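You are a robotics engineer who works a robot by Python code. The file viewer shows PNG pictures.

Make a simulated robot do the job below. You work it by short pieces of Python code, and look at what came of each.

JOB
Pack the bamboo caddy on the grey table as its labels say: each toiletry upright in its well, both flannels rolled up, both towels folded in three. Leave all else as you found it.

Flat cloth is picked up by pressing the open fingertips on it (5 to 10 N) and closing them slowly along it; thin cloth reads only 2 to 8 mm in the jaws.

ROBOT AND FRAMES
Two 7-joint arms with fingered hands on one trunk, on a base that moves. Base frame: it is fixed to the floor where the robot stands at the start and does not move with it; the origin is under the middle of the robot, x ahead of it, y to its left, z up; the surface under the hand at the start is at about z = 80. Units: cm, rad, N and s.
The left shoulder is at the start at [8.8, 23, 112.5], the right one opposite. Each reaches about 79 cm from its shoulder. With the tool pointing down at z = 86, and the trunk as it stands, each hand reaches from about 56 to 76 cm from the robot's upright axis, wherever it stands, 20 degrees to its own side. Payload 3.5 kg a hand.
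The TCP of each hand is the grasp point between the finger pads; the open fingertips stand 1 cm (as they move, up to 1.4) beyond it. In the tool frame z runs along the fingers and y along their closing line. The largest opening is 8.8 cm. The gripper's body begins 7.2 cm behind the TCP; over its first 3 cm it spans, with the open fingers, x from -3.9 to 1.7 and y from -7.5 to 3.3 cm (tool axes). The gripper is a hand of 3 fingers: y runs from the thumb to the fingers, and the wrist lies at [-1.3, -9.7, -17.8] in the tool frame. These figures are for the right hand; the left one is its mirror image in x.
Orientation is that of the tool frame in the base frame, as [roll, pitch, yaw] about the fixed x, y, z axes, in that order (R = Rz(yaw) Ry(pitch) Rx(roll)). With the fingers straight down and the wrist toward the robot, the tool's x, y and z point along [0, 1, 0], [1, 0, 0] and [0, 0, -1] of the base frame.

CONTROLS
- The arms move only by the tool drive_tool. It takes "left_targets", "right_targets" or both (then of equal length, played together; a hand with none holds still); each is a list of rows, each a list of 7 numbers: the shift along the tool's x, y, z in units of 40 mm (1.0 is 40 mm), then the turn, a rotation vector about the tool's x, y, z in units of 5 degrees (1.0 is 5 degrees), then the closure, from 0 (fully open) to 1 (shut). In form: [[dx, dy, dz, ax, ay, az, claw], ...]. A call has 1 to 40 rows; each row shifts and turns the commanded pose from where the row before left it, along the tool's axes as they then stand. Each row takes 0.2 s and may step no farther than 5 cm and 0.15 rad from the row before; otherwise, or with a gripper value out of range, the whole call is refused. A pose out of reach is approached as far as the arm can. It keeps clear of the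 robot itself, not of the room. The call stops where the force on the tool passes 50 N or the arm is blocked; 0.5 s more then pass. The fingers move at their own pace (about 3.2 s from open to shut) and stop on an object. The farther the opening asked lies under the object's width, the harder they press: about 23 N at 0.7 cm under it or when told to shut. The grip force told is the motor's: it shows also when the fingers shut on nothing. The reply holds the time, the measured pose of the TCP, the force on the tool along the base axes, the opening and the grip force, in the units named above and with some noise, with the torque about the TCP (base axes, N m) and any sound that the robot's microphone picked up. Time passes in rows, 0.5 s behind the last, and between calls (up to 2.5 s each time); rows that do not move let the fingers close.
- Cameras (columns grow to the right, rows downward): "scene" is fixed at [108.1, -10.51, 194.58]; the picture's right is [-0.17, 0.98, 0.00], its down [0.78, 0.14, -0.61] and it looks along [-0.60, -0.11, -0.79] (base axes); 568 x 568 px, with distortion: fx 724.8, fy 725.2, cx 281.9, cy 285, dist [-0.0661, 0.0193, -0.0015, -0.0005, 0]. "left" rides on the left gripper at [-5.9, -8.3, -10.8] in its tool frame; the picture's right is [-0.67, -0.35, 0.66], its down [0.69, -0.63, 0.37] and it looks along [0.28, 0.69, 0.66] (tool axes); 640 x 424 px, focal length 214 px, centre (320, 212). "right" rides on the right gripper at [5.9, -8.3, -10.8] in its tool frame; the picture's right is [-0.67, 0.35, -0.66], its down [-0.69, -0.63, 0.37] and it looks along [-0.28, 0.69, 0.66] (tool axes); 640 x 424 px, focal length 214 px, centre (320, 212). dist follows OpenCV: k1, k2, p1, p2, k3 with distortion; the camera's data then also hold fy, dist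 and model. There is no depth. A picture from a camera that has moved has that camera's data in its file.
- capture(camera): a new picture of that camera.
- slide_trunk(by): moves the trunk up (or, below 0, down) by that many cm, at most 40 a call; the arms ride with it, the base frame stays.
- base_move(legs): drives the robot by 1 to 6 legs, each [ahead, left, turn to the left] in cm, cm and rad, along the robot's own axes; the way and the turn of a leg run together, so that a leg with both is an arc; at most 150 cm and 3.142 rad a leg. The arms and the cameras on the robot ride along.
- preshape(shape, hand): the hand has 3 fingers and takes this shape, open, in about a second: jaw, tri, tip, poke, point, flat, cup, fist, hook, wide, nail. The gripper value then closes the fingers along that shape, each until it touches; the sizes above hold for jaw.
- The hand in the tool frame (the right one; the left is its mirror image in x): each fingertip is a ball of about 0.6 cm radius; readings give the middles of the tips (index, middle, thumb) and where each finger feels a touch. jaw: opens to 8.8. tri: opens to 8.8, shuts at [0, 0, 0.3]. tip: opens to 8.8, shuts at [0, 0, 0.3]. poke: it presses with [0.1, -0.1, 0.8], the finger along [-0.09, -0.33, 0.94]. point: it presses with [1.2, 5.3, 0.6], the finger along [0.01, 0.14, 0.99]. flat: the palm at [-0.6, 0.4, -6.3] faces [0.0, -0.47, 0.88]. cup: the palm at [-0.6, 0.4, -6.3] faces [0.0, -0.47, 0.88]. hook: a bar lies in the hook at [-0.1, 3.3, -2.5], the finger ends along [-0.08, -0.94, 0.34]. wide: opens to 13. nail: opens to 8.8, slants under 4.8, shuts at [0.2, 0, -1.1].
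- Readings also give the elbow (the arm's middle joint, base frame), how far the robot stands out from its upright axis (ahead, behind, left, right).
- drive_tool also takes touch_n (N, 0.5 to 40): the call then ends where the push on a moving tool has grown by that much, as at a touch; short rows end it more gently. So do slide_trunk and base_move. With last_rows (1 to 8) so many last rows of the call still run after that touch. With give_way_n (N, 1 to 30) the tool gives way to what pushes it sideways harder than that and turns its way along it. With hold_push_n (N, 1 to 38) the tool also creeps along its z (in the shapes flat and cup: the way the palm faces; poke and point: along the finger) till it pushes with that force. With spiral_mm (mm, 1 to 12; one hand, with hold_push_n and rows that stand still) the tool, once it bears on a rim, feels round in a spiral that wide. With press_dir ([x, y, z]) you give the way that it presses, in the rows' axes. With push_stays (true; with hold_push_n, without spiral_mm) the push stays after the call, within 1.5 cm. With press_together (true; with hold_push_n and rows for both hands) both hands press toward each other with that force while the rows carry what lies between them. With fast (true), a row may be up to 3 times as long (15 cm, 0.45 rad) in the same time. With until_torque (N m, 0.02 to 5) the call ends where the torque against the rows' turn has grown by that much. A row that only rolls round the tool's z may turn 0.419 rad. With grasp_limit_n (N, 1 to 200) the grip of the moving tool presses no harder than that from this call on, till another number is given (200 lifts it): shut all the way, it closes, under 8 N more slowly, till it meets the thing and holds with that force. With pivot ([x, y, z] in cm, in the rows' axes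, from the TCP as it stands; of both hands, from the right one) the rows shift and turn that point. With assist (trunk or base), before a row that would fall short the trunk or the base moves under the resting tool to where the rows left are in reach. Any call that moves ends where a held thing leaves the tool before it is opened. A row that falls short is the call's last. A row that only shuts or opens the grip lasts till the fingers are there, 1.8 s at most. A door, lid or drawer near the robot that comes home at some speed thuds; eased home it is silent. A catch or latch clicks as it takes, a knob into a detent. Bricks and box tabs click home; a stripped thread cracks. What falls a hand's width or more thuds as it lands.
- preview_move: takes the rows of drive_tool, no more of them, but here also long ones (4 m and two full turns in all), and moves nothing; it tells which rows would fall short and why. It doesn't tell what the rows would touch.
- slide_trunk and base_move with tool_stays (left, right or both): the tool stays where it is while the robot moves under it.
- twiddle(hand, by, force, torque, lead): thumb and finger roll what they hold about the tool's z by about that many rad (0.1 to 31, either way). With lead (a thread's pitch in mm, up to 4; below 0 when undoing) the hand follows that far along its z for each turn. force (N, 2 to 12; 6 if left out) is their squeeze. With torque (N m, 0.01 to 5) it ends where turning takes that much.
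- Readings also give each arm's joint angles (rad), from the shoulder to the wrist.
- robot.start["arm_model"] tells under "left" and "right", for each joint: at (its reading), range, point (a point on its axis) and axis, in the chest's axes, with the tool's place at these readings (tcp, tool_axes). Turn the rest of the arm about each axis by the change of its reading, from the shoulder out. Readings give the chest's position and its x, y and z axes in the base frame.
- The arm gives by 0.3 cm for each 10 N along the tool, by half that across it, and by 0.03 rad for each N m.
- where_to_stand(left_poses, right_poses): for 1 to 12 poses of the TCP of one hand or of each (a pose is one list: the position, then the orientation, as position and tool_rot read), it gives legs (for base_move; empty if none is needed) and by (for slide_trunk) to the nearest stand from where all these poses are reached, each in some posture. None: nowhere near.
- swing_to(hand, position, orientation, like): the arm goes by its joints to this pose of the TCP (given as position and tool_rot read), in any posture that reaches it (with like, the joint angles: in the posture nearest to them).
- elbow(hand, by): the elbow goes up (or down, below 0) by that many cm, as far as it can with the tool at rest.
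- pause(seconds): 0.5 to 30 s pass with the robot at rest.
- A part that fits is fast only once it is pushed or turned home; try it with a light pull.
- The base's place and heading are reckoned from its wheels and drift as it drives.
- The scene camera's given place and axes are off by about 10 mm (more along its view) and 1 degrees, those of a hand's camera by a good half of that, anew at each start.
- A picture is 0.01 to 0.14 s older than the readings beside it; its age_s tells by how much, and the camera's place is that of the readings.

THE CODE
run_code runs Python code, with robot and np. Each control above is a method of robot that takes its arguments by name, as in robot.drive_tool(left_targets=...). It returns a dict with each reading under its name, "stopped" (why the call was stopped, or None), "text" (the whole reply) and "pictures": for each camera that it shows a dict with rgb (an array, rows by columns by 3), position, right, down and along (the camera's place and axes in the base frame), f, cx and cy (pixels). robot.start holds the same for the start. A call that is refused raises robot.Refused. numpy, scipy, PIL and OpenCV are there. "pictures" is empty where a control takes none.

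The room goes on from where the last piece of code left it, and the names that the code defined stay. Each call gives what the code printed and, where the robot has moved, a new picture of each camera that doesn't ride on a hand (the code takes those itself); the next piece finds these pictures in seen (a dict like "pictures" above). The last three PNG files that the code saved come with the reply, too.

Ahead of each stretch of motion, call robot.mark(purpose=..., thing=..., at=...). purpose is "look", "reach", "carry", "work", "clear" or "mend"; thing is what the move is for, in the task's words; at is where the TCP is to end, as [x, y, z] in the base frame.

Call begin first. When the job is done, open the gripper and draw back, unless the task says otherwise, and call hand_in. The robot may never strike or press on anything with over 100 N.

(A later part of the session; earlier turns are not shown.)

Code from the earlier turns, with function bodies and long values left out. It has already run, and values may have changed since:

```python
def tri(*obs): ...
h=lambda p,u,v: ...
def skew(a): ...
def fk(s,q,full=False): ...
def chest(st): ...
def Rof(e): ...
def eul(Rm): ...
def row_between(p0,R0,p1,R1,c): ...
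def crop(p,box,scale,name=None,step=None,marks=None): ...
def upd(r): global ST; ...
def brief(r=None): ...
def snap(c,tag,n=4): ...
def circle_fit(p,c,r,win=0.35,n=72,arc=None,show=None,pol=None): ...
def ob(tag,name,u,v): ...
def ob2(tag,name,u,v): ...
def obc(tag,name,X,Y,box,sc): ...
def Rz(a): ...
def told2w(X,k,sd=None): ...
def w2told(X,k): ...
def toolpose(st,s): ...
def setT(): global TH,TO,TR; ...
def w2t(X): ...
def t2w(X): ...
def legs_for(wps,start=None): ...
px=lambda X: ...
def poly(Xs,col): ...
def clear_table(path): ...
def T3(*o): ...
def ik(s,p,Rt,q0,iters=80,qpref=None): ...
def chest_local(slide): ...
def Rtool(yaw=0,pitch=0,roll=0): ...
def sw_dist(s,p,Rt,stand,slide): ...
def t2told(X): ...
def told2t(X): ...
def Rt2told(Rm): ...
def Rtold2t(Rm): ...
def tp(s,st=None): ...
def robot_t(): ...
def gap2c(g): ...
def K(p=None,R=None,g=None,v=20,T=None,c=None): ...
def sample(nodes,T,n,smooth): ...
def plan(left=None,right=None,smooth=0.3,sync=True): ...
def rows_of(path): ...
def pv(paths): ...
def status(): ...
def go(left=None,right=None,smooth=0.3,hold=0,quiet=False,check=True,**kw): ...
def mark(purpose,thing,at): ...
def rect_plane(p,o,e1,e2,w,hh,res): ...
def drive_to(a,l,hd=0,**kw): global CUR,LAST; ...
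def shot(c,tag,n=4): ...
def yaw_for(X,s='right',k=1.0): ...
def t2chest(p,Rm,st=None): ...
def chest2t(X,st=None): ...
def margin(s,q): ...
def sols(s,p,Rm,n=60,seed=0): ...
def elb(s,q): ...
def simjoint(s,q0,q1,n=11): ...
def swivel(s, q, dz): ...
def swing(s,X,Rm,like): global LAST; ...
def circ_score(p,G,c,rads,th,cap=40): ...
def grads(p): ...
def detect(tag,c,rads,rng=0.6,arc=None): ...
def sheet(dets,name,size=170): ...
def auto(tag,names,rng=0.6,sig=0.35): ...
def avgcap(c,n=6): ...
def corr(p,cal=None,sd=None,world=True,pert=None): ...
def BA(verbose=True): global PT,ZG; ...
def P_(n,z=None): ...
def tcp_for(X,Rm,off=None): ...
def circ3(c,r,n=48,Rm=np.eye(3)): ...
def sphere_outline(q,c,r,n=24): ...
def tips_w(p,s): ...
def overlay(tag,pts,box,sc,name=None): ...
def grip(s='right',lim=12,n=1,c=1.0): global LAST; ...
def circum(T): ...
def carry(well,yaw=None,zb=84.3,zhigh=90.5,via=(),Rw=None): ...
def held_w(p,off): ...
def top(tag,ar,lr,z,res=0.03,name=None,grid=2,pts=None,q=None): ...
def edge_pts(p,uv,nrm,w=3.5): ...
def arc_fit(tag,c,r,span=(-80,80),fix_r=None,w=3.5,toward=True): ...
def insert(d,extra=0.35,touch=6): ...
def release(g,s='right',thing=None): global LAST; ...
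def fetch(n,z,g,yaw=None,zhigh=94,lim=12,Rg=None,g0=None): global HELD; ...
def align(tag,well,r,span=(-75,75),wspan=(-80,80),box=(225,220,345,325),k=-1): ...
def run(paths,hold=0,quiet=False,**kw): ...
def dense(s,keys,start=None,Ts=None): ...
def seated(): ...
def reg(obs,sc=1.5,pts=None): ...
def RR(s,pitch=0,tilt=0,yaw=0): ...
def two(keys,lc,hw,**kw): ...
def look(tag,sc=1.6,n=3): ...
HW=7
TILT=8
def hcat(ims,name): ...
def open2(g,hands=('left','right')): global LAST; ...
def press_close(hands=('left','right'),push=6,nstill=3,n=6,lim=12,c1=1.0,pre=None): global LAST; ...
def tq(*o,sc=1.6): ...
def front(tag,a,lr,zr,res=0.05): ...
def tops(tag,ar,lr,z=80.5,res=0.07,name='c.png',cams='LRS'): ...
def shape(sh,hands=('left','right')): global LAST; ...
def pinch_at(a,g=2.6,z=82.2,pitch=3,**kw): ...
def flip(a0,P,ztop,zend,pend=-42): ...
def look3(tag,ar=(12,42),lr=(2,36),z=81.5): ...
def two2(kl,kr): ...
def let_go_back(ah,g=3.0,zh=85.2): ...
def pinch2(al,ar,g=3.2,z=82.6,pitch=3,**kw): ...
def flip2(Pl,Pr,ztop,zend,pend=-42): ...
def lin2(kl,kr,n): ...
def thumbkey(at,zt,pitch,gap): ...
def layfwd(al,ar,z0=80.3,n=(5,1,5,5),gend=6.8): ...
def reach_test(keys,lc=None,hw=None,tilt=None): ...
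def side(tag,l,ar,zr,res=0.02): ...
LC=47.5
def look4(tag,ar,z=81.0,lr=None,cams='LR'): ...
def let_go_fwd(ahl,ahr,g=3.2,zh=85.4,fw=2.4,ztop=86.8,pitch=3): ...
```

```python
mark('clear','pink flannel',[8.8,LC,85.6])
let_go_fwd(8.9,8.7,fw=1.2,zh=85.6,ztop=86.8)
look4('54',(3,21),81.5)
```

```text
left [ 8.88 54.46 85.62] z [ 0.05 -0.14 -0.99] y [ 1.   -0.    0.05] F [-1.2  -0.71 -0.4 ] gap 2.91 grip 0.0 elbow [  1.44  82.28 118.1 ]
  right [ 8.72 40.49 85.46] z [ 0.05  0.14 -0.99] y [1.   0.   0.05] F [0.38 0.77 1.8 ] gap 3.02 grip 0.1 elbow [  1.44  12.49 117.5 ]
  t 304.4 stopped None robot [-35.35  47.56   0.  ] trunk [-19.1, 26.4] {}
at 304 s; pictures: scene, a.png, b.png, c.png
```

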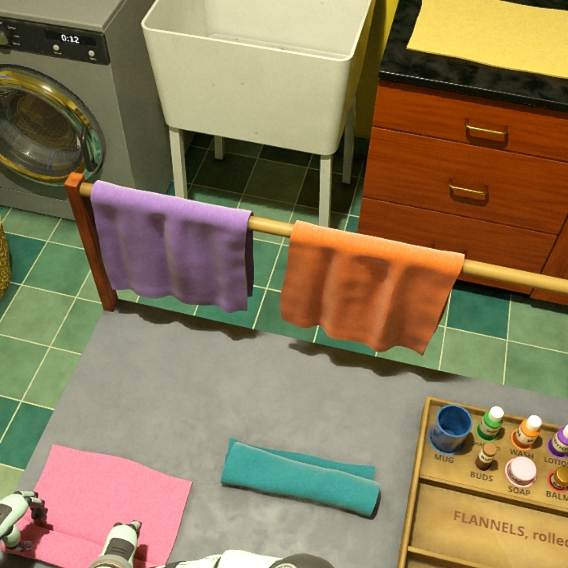

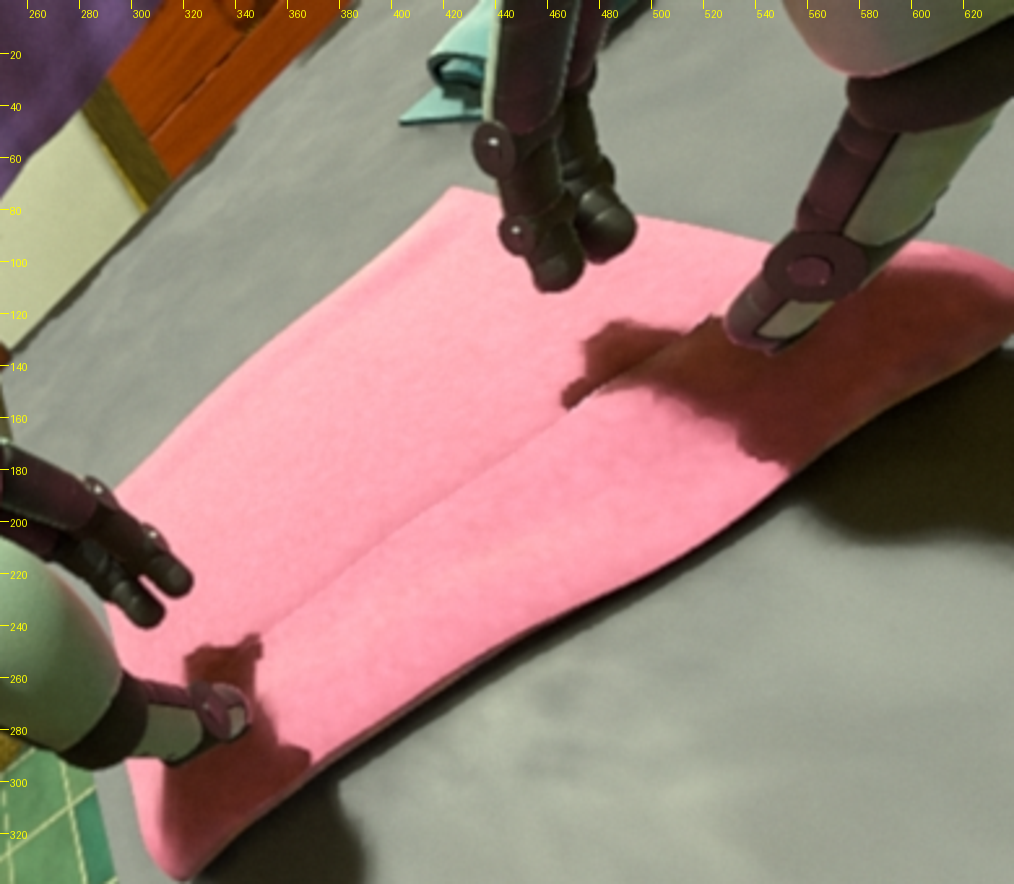

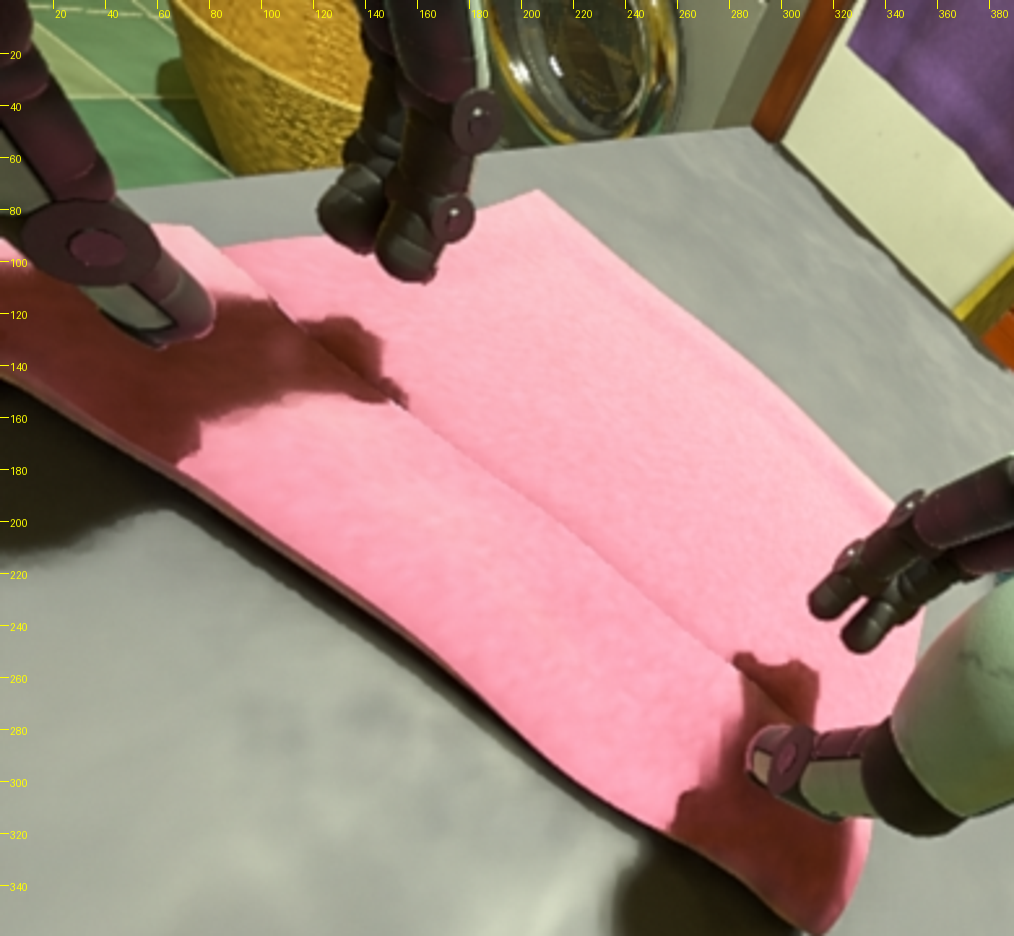

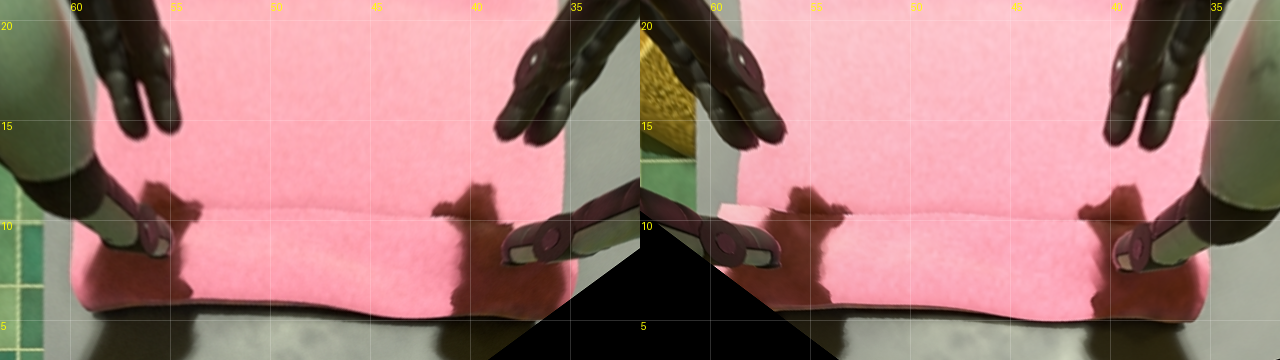

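```python
mark('mend','pink flannel',[6,LC,81.5])
pinch2(6.3,5.75,g=3.2,z=82.4,nstill=5)
look4('55',(0,18),81.5)
```

```text
left [ 6.46 54.41 81.46] z [ 0.05 -0.14 -0.99] y [ 1.   -0.    0.05] F [ 0.69 -0.49  7.2 ] gap 0.73 grip 15.0 elbow [  2.33  81.22 114.3 ]
  right [ 5.85 40.64 81.43] z [ 0.05  0.14 -0.99] y [1.   0.   0.05] F [-0.9   2.28  6.6 ] gap 0.48 grip 15.4 elbow [  2.44  13.78 113.8 ]
  t 311.7 stopped None robot [-35.35  47.56   0.  ] trunk [-19.1, 26.4] {'left_mean force': [0.95, 0.46, 3.65], 'right_mean force': [0.73, -0.62, 3.49]}
at 312 s; pictures: scene, a.png, b.png, c.png
```

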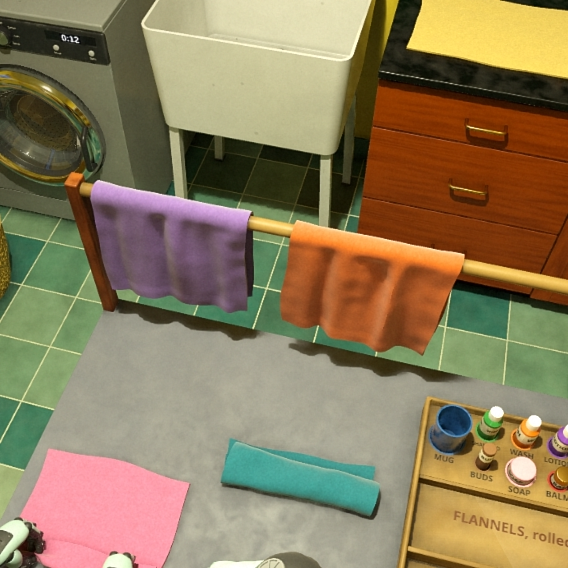

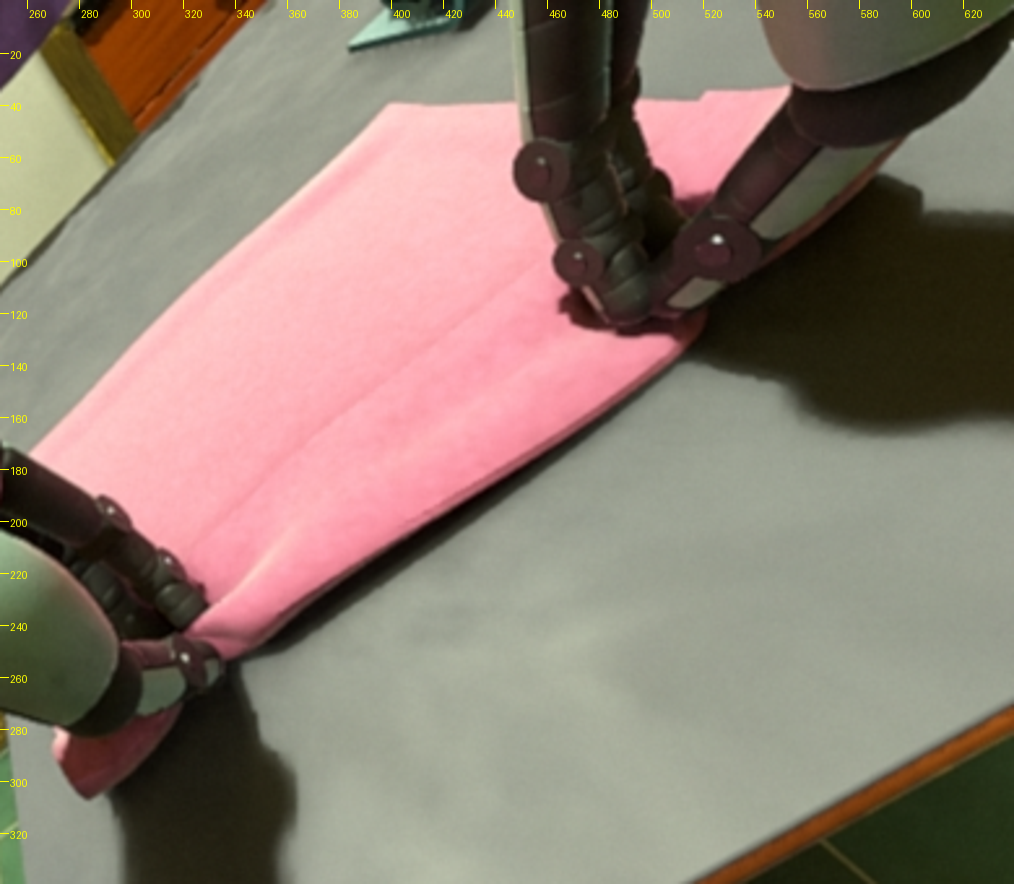

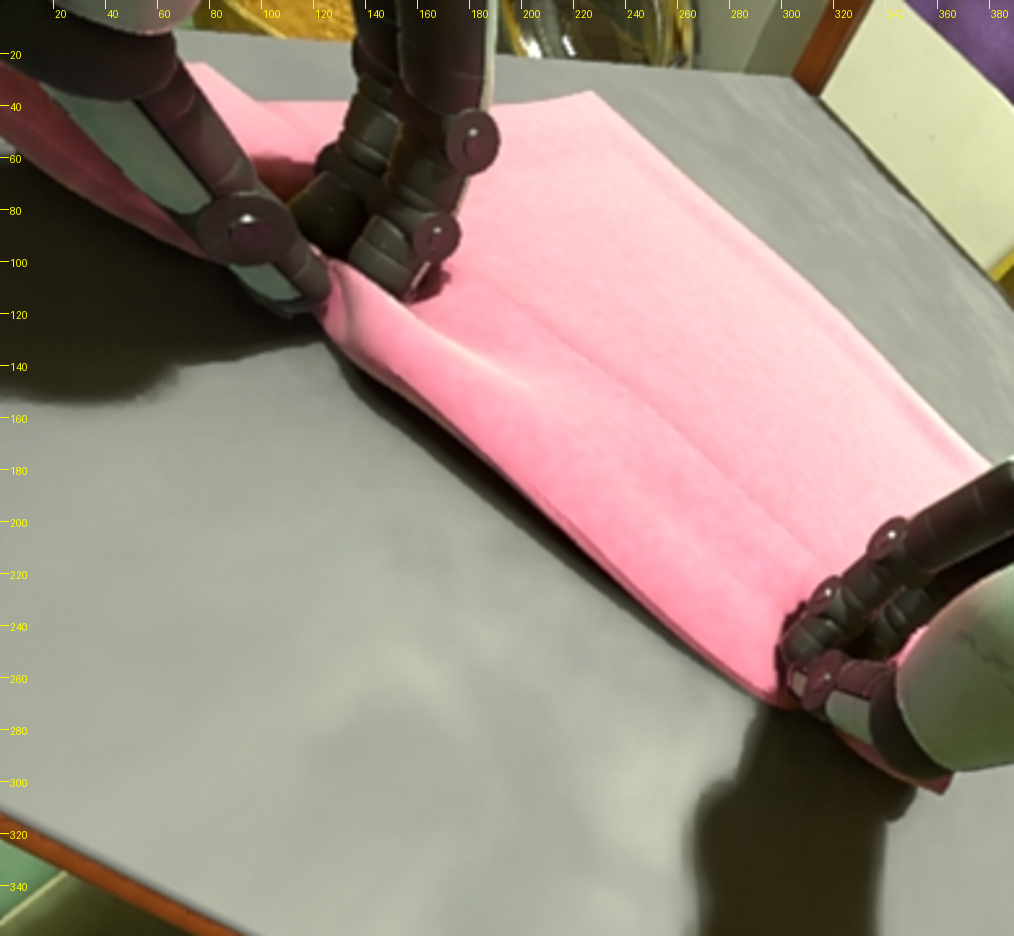

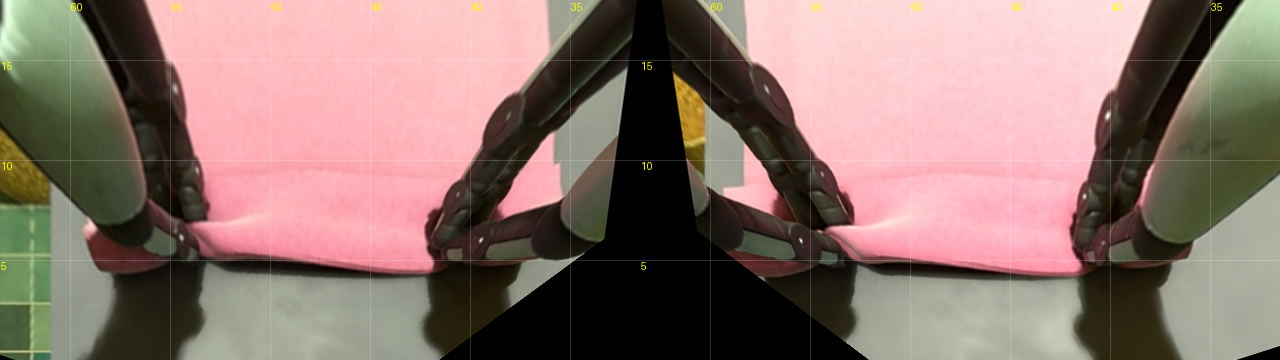

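```python
mark('work','pink flannel',[13.5,LC,82.6])
go(**two2([(6.8,83.2,-8,0,5),(8.2,84.6,-20,0,5)],[(6.2,83.2,-8,0,5),(7.6,84.6,-20,0,5)]),smooth=0.2)
look4('56',(0,18),82)
```

```text
left [ 8.16 54.51 84.48] z [-0.33 -0.14 -0.93] y [ 0.94  0.01 -0.34] F [ 1.78 -0.31  0.6 ] gap 0.48 grip 14.8 elbow [  1.05  82.21 119.8 ]
  right [ 7.56 40.51 84.46] z [-0.34  0.14 -0.93] y [ 0.94  0.   -0.34] F [-1.39  1.59  1.1 ] gap 0.39 grip 14.7 elbow [  1.03  12.53 119.5 ]
  t 313.2 stopped None robot [-35.35  47.56   0.  ] trunk [-19.1, 26.4] {}
at 313 s; pictures: scene, a.png, b.png, c.png
```

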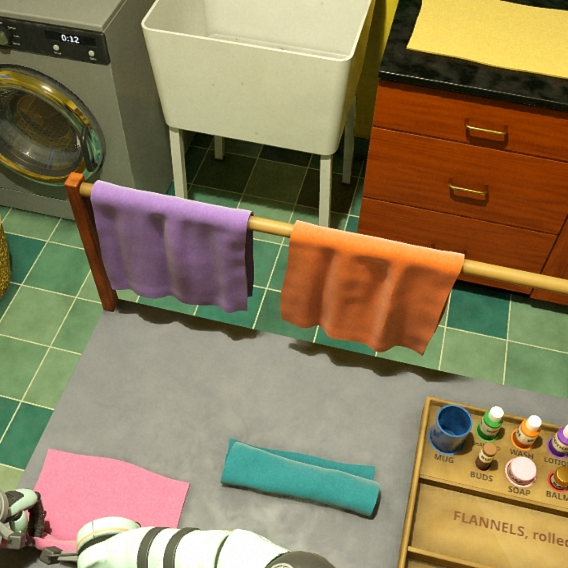

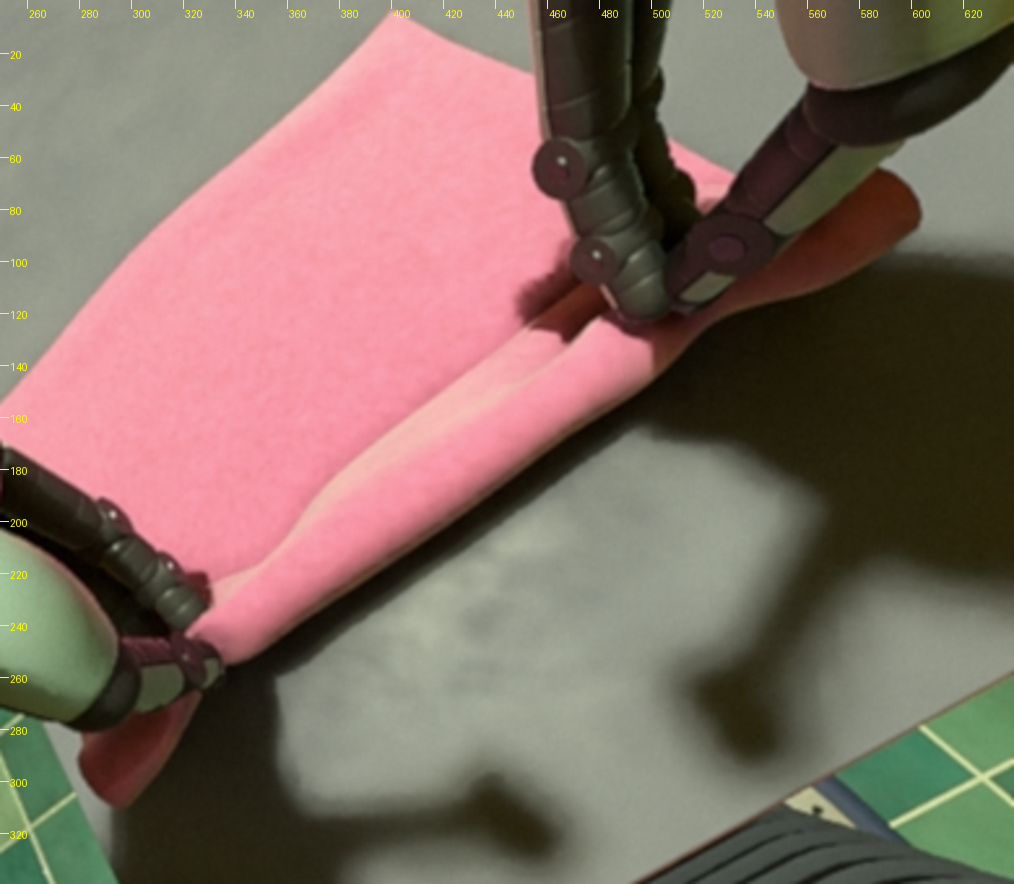

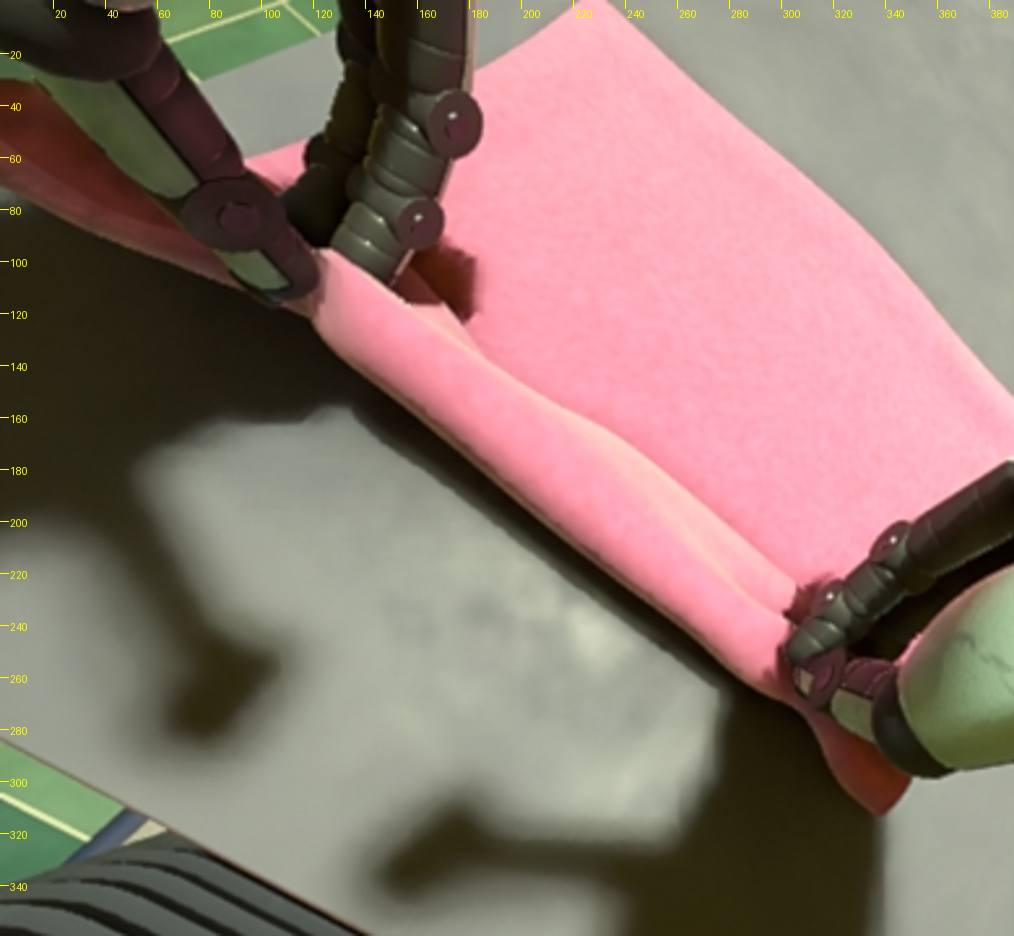

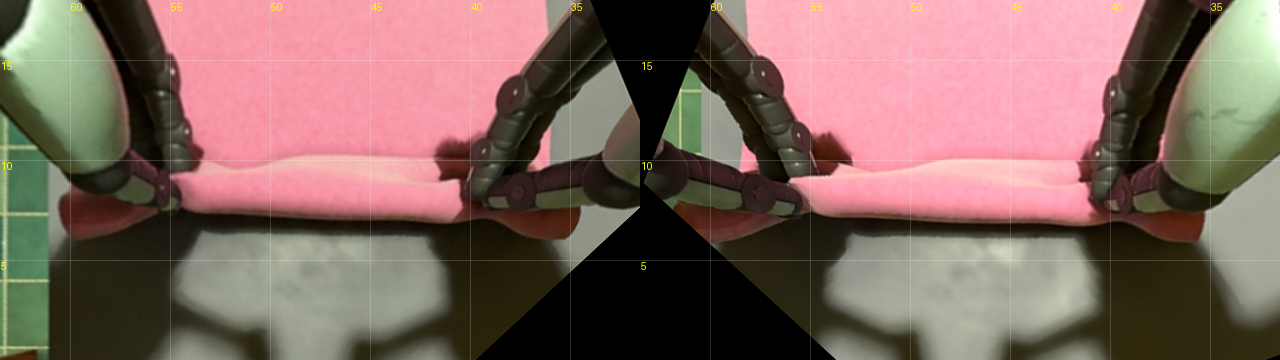

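```python
go(**two2([(10.4,84.3,-34,0,5),(12.5,83.1,-42,0,5),(14.1,82.5,-42,0,4)],[(9.8,84.4,-34,0,5),(11.9,83.2,-42,0,5),(13.6,82.55,-42,0,4)]),smooth=0.25,hold=1)
look4('57',(3,21),81.5)
```

```text
left [14.05 54.47 82.46] z [-0.66 -0.14 -0.73] y [ 0.74 -0.   -0.67] F [ 0.69 -1.1   2.1 ] gap 0.48 grip 15.4 elbow [  3.   79.1 114.9]
  right [13.65 40.46 82.53] z [-0.66  0.14 -0.73] y [ 0.74 -0.   -0.67] F [-1.93  1.19  1.7 ] gap 0.2 grip 15.6 elbow [  2.94  15.59 114.9 ]
  t 315.6 stopped None robot [-35.35  47.56   0.  ] trunk [-19.1, 26.4] {}
at 316 s; pictures: scene, a.png, b.png, c.png
```

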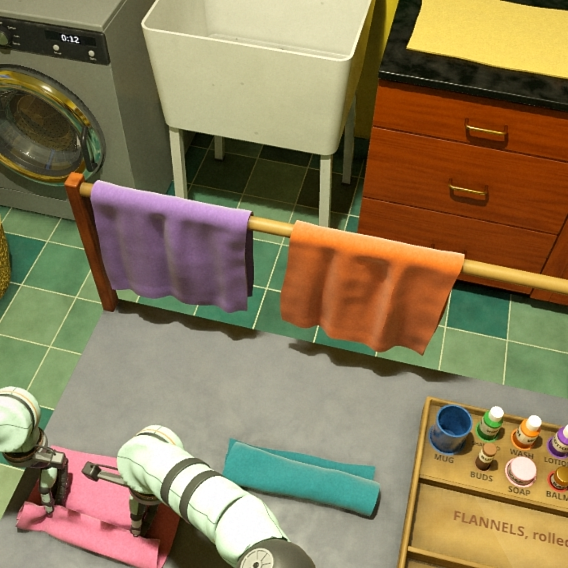

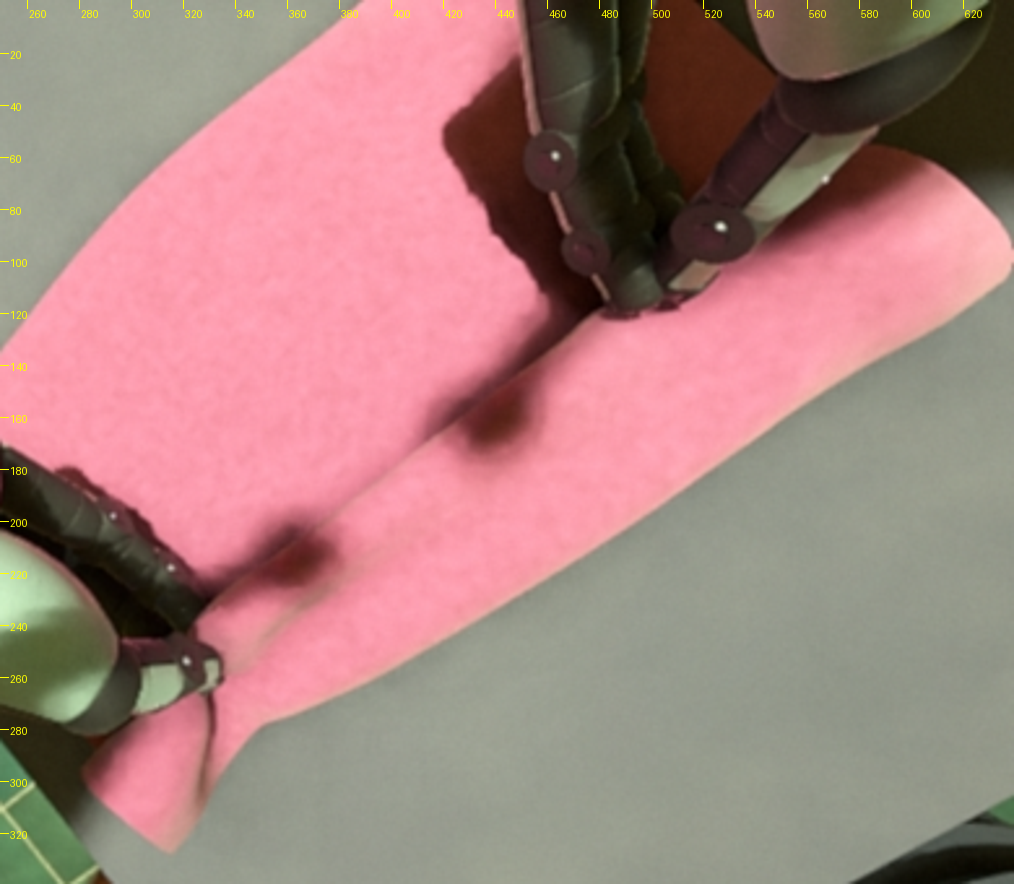

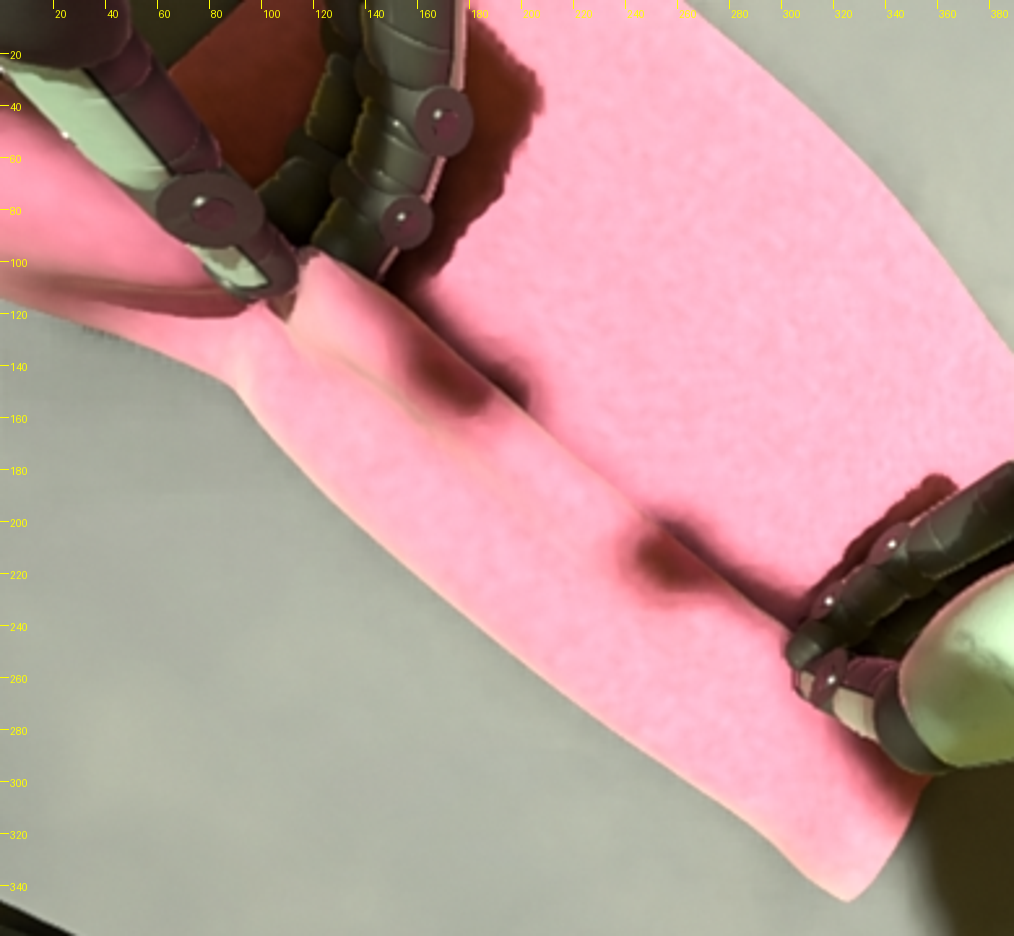

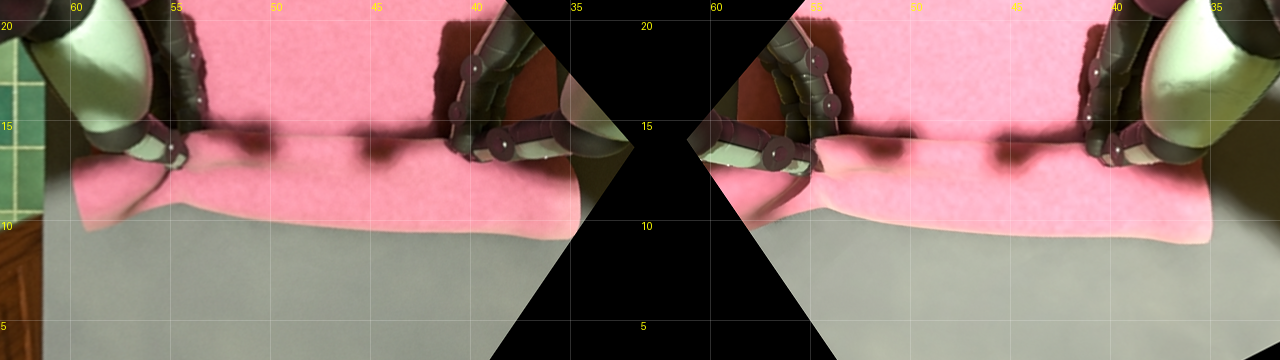

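```python
def regrip_keys(s,ah,g=3.2,zh=84.6,fw=1.2,ztop=86.0,pitch=9):
    sg=1 if s=='left' else -1;p,Rm=tp(s);L=LC+sg*HW
    return [K([p[0]+.1,L,p[2]+.35],Rm,g=1.8,T=0.5),K([p[0]+fw,L,p[2]+1.3],RR(s,-34,TILT),v=5),K([p[0]+fw,L,ztop],RR(s,-20,TILT),g=g,v=9),K([ah+.3,L,ztop],RR(s,pitch-3,TILT),v=11),K([ah,L,zh],RR(s,pitch,TILT),v=8)]
mark('reach','pink flannel',[9.8,LC-HW,84.6])
go(right=regrip_keys('right',9.8),smooth=0.3)
look4('58',(3,21),81.5)
```

```text
left [14.05 54.46 82.45] z [-0.66 -0.14 -0.74] y [ 0.74 -0.   -0.67] F [ 0.79 -1.08  1.7 ] gap 0.48 grip 14.9 elbow [  2.98  79.2  114.8 ]
  right [ 9.79 40.48 84.65] z [ 0.16  0.14 -0.98] y [ 0.99 -0.01  0.16] F [0.7  2.45 1.9 ] gap 3.08 grip 0.0 elbow [  2.05  13.71 117.  ]
  t 318.9 stopped None robot [-35.35  47.56   0.  ] trunk [-19.1, 26.4] {}
at 319 s; pictures: scene, a.png, b.png, c.png
```

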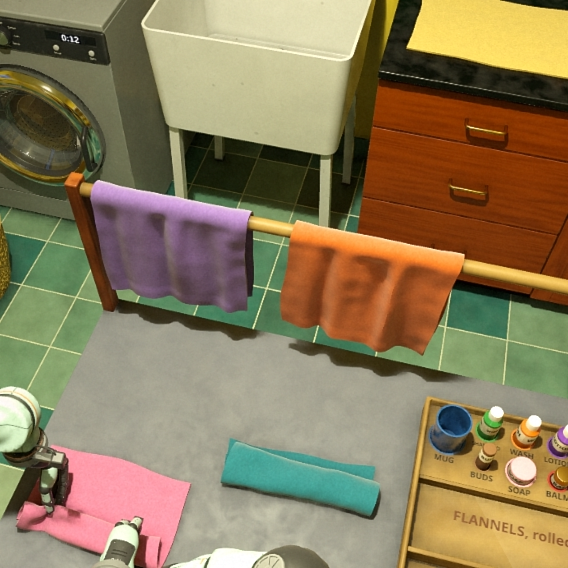

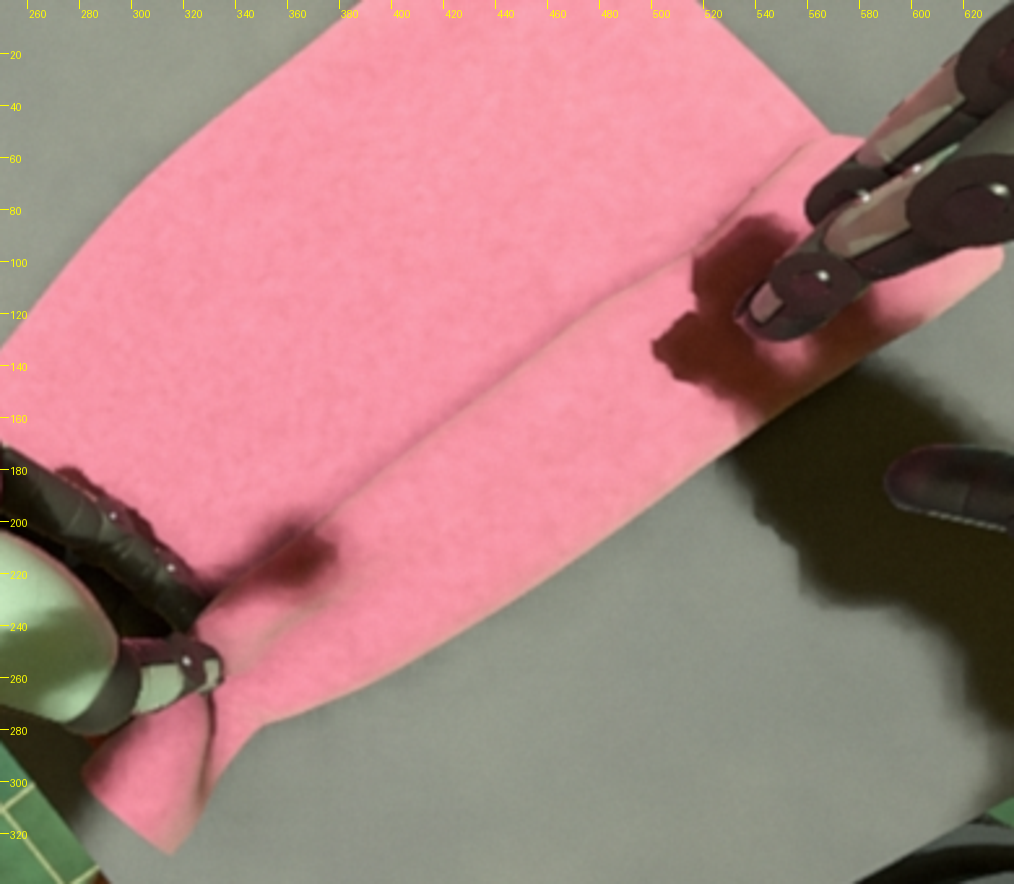

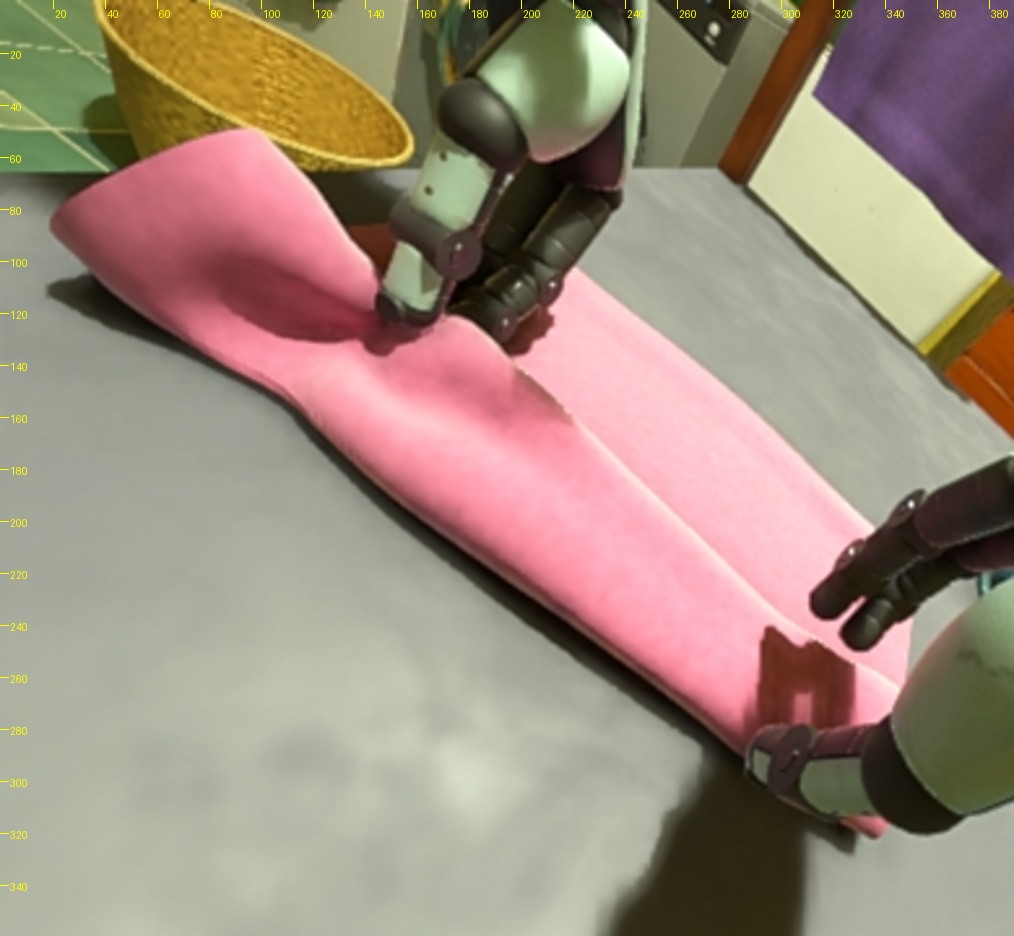

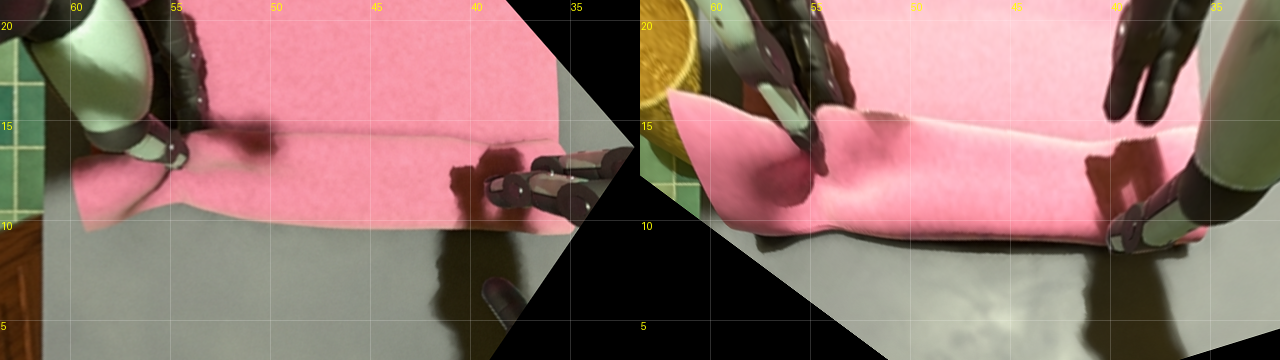

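```python
mark('reach','pink flannel',[9.9,LC-HW,81.6])
go(right=[K([9.9,LC-HW,82.5],RR('right',9,TILT),g=3.2,v=5)],smooth=0.15,quiet=True)
press_close(('right',),nstill=5,n=6,lim=15)
mark('reach','pink flannel',[10.2,LC+HW,84.8])
go(left=regrip_keys('left',10.2,fw=1.8,zh=84.8,ztop=86.4),smooth=0.3)
look4('59',(3,21),81.5)
```

```text
left [14.03 54.48 82.46] z [-0.66 -0.14 -0.74] y [ 0.74 -0.   -0.67] F [ 1.02 -1.25  2.2 ] gap 0.48 grip 14.9 elbow [  3.   79.1 114.8]
  right [10.1  40.64 81.63] z [ 0.15  0.14 -0.98] y [0.99 0.   0.16] F [-1.14  2.54  7.4 ] gap 1.23 grip 15.2 elbow [  2.29  13.45 113.5 ]
  t 324.2 stopped None robot [-35.35  47.56   0.  ] trunk [-19.1, 26.4] {'left_mean force': [-0.82, 1.2, 2.2], 'right_mean force': [1.04, -1.27, 3.87]}
  left [10.23 54.46 84.87] z [ 0.15 -0.14 -0.98] y [ 0.99 -0.    0.15] F [-1.4  -0.14  2.4 ] gap 3.14 grip 0.0 elbow [  1.97  80.95 117.9 ]
  right [10.07 40.62 81.66] z [ 0.15  0.14 -0.98] y [0.99 0.   0.16] F [-0.53  2.55  6.3 ] gap 1.2 grip 15.4 elbow [  2.31  13.35 113.5 ]
  t 327.9 stopped None robot [-35.35  47.56   0.  ] trunk [-19.1, 26.4] {}
at 328 s; pictures: scene, a.png, b.png, c.png
```

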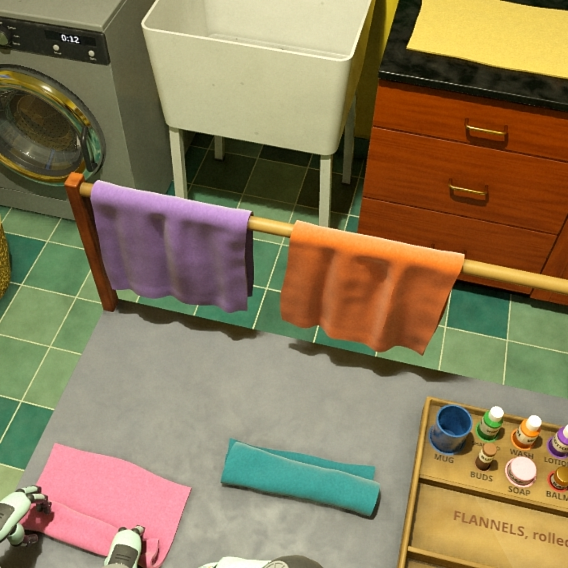

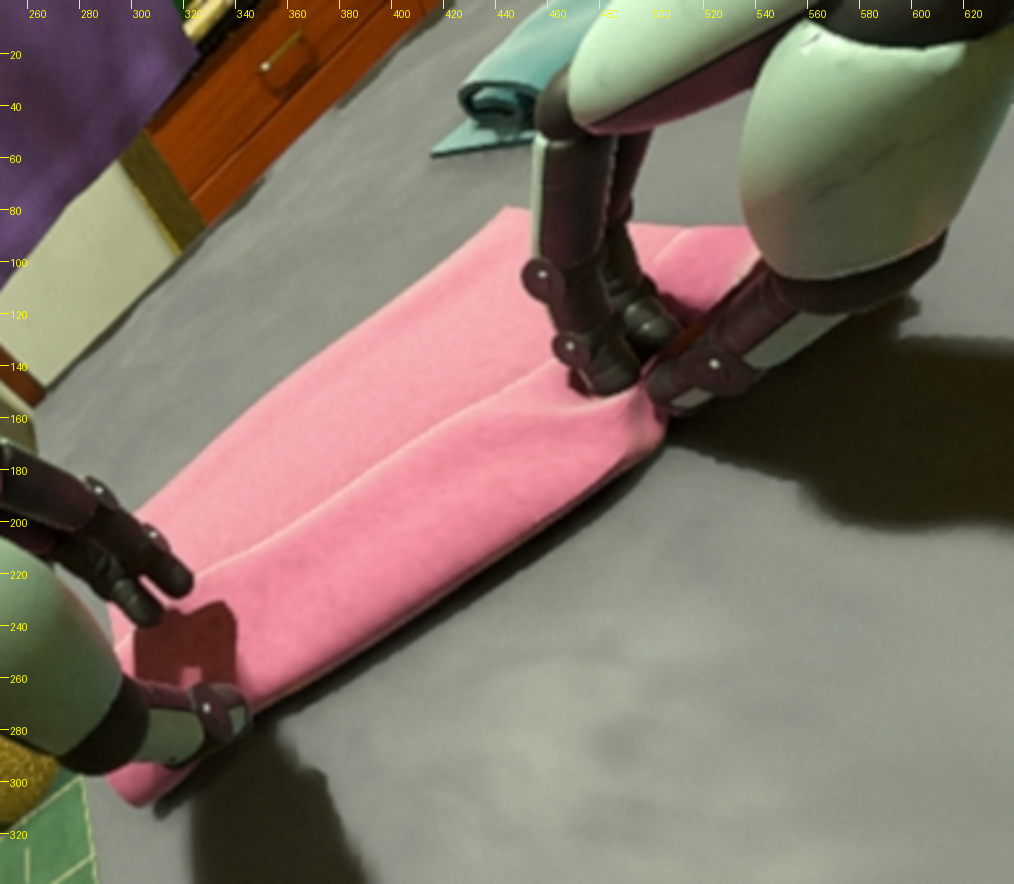

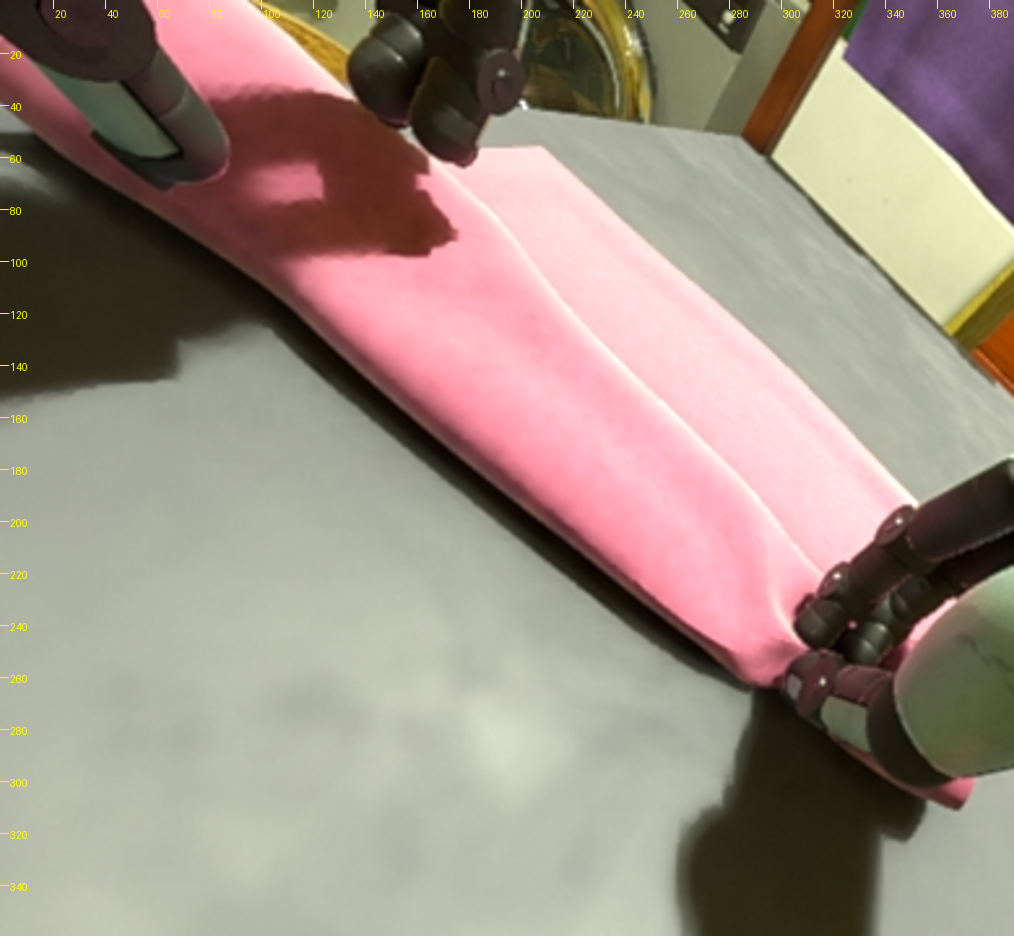

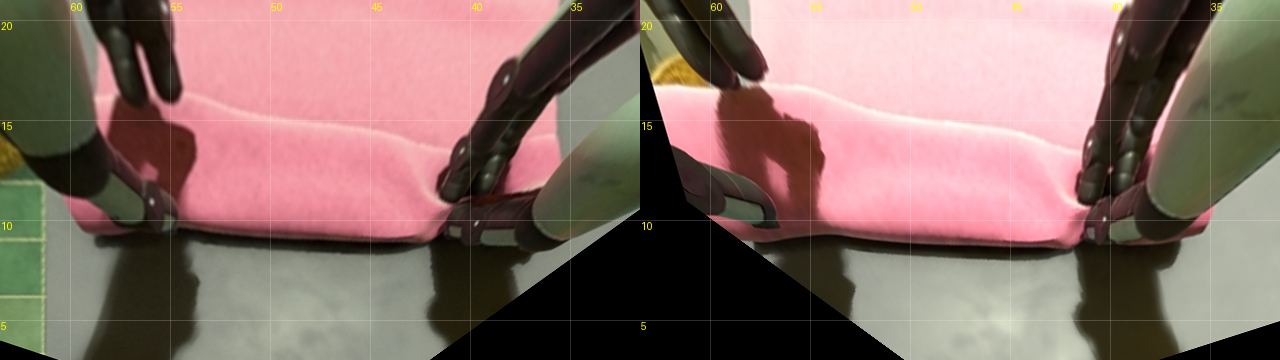

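```python
mark('reach','pink flannel',[10.5,LC+HW,81.6])
go(left=[K([10.4,LC+HW,82.5],RR('left',9,TILT),g=3.2,v=5)],smooth=0.15,quiet=True)
press_close(('left',),nstill=5,n=6,lim=15)
look4('60',(3,21),81.5,cams='LRS')
```

```text
left [10.61 54.42 81.38] z [ 0.15 -0.14 -0.98] y [ 0.99 -0.    0.15] F [ 0.38 -1.66  5.1 ] gap 0.48 grip 14.8 elbow [  2.3   81.41 113.69]
  right [10.06 40.64 81.66] z [ 0.15  0.14 -0.98] y [0.99 0.   0.16] F [-0.56  1.53  5.9 ] gap 1.18 grip 15.2 elbow [  2.29  13.45 113.5 ]
  t 334.9 stopped None robot [-35.35  47.56   0.  ] trunk [-19.1, 26.4] {'left_mean force': [0.79, 1.34, 3.66], 'right_mean force': [0.2, -1.63, 5.96]}
at 335 s; pictures: scene, a.png, b.png, c.png
```

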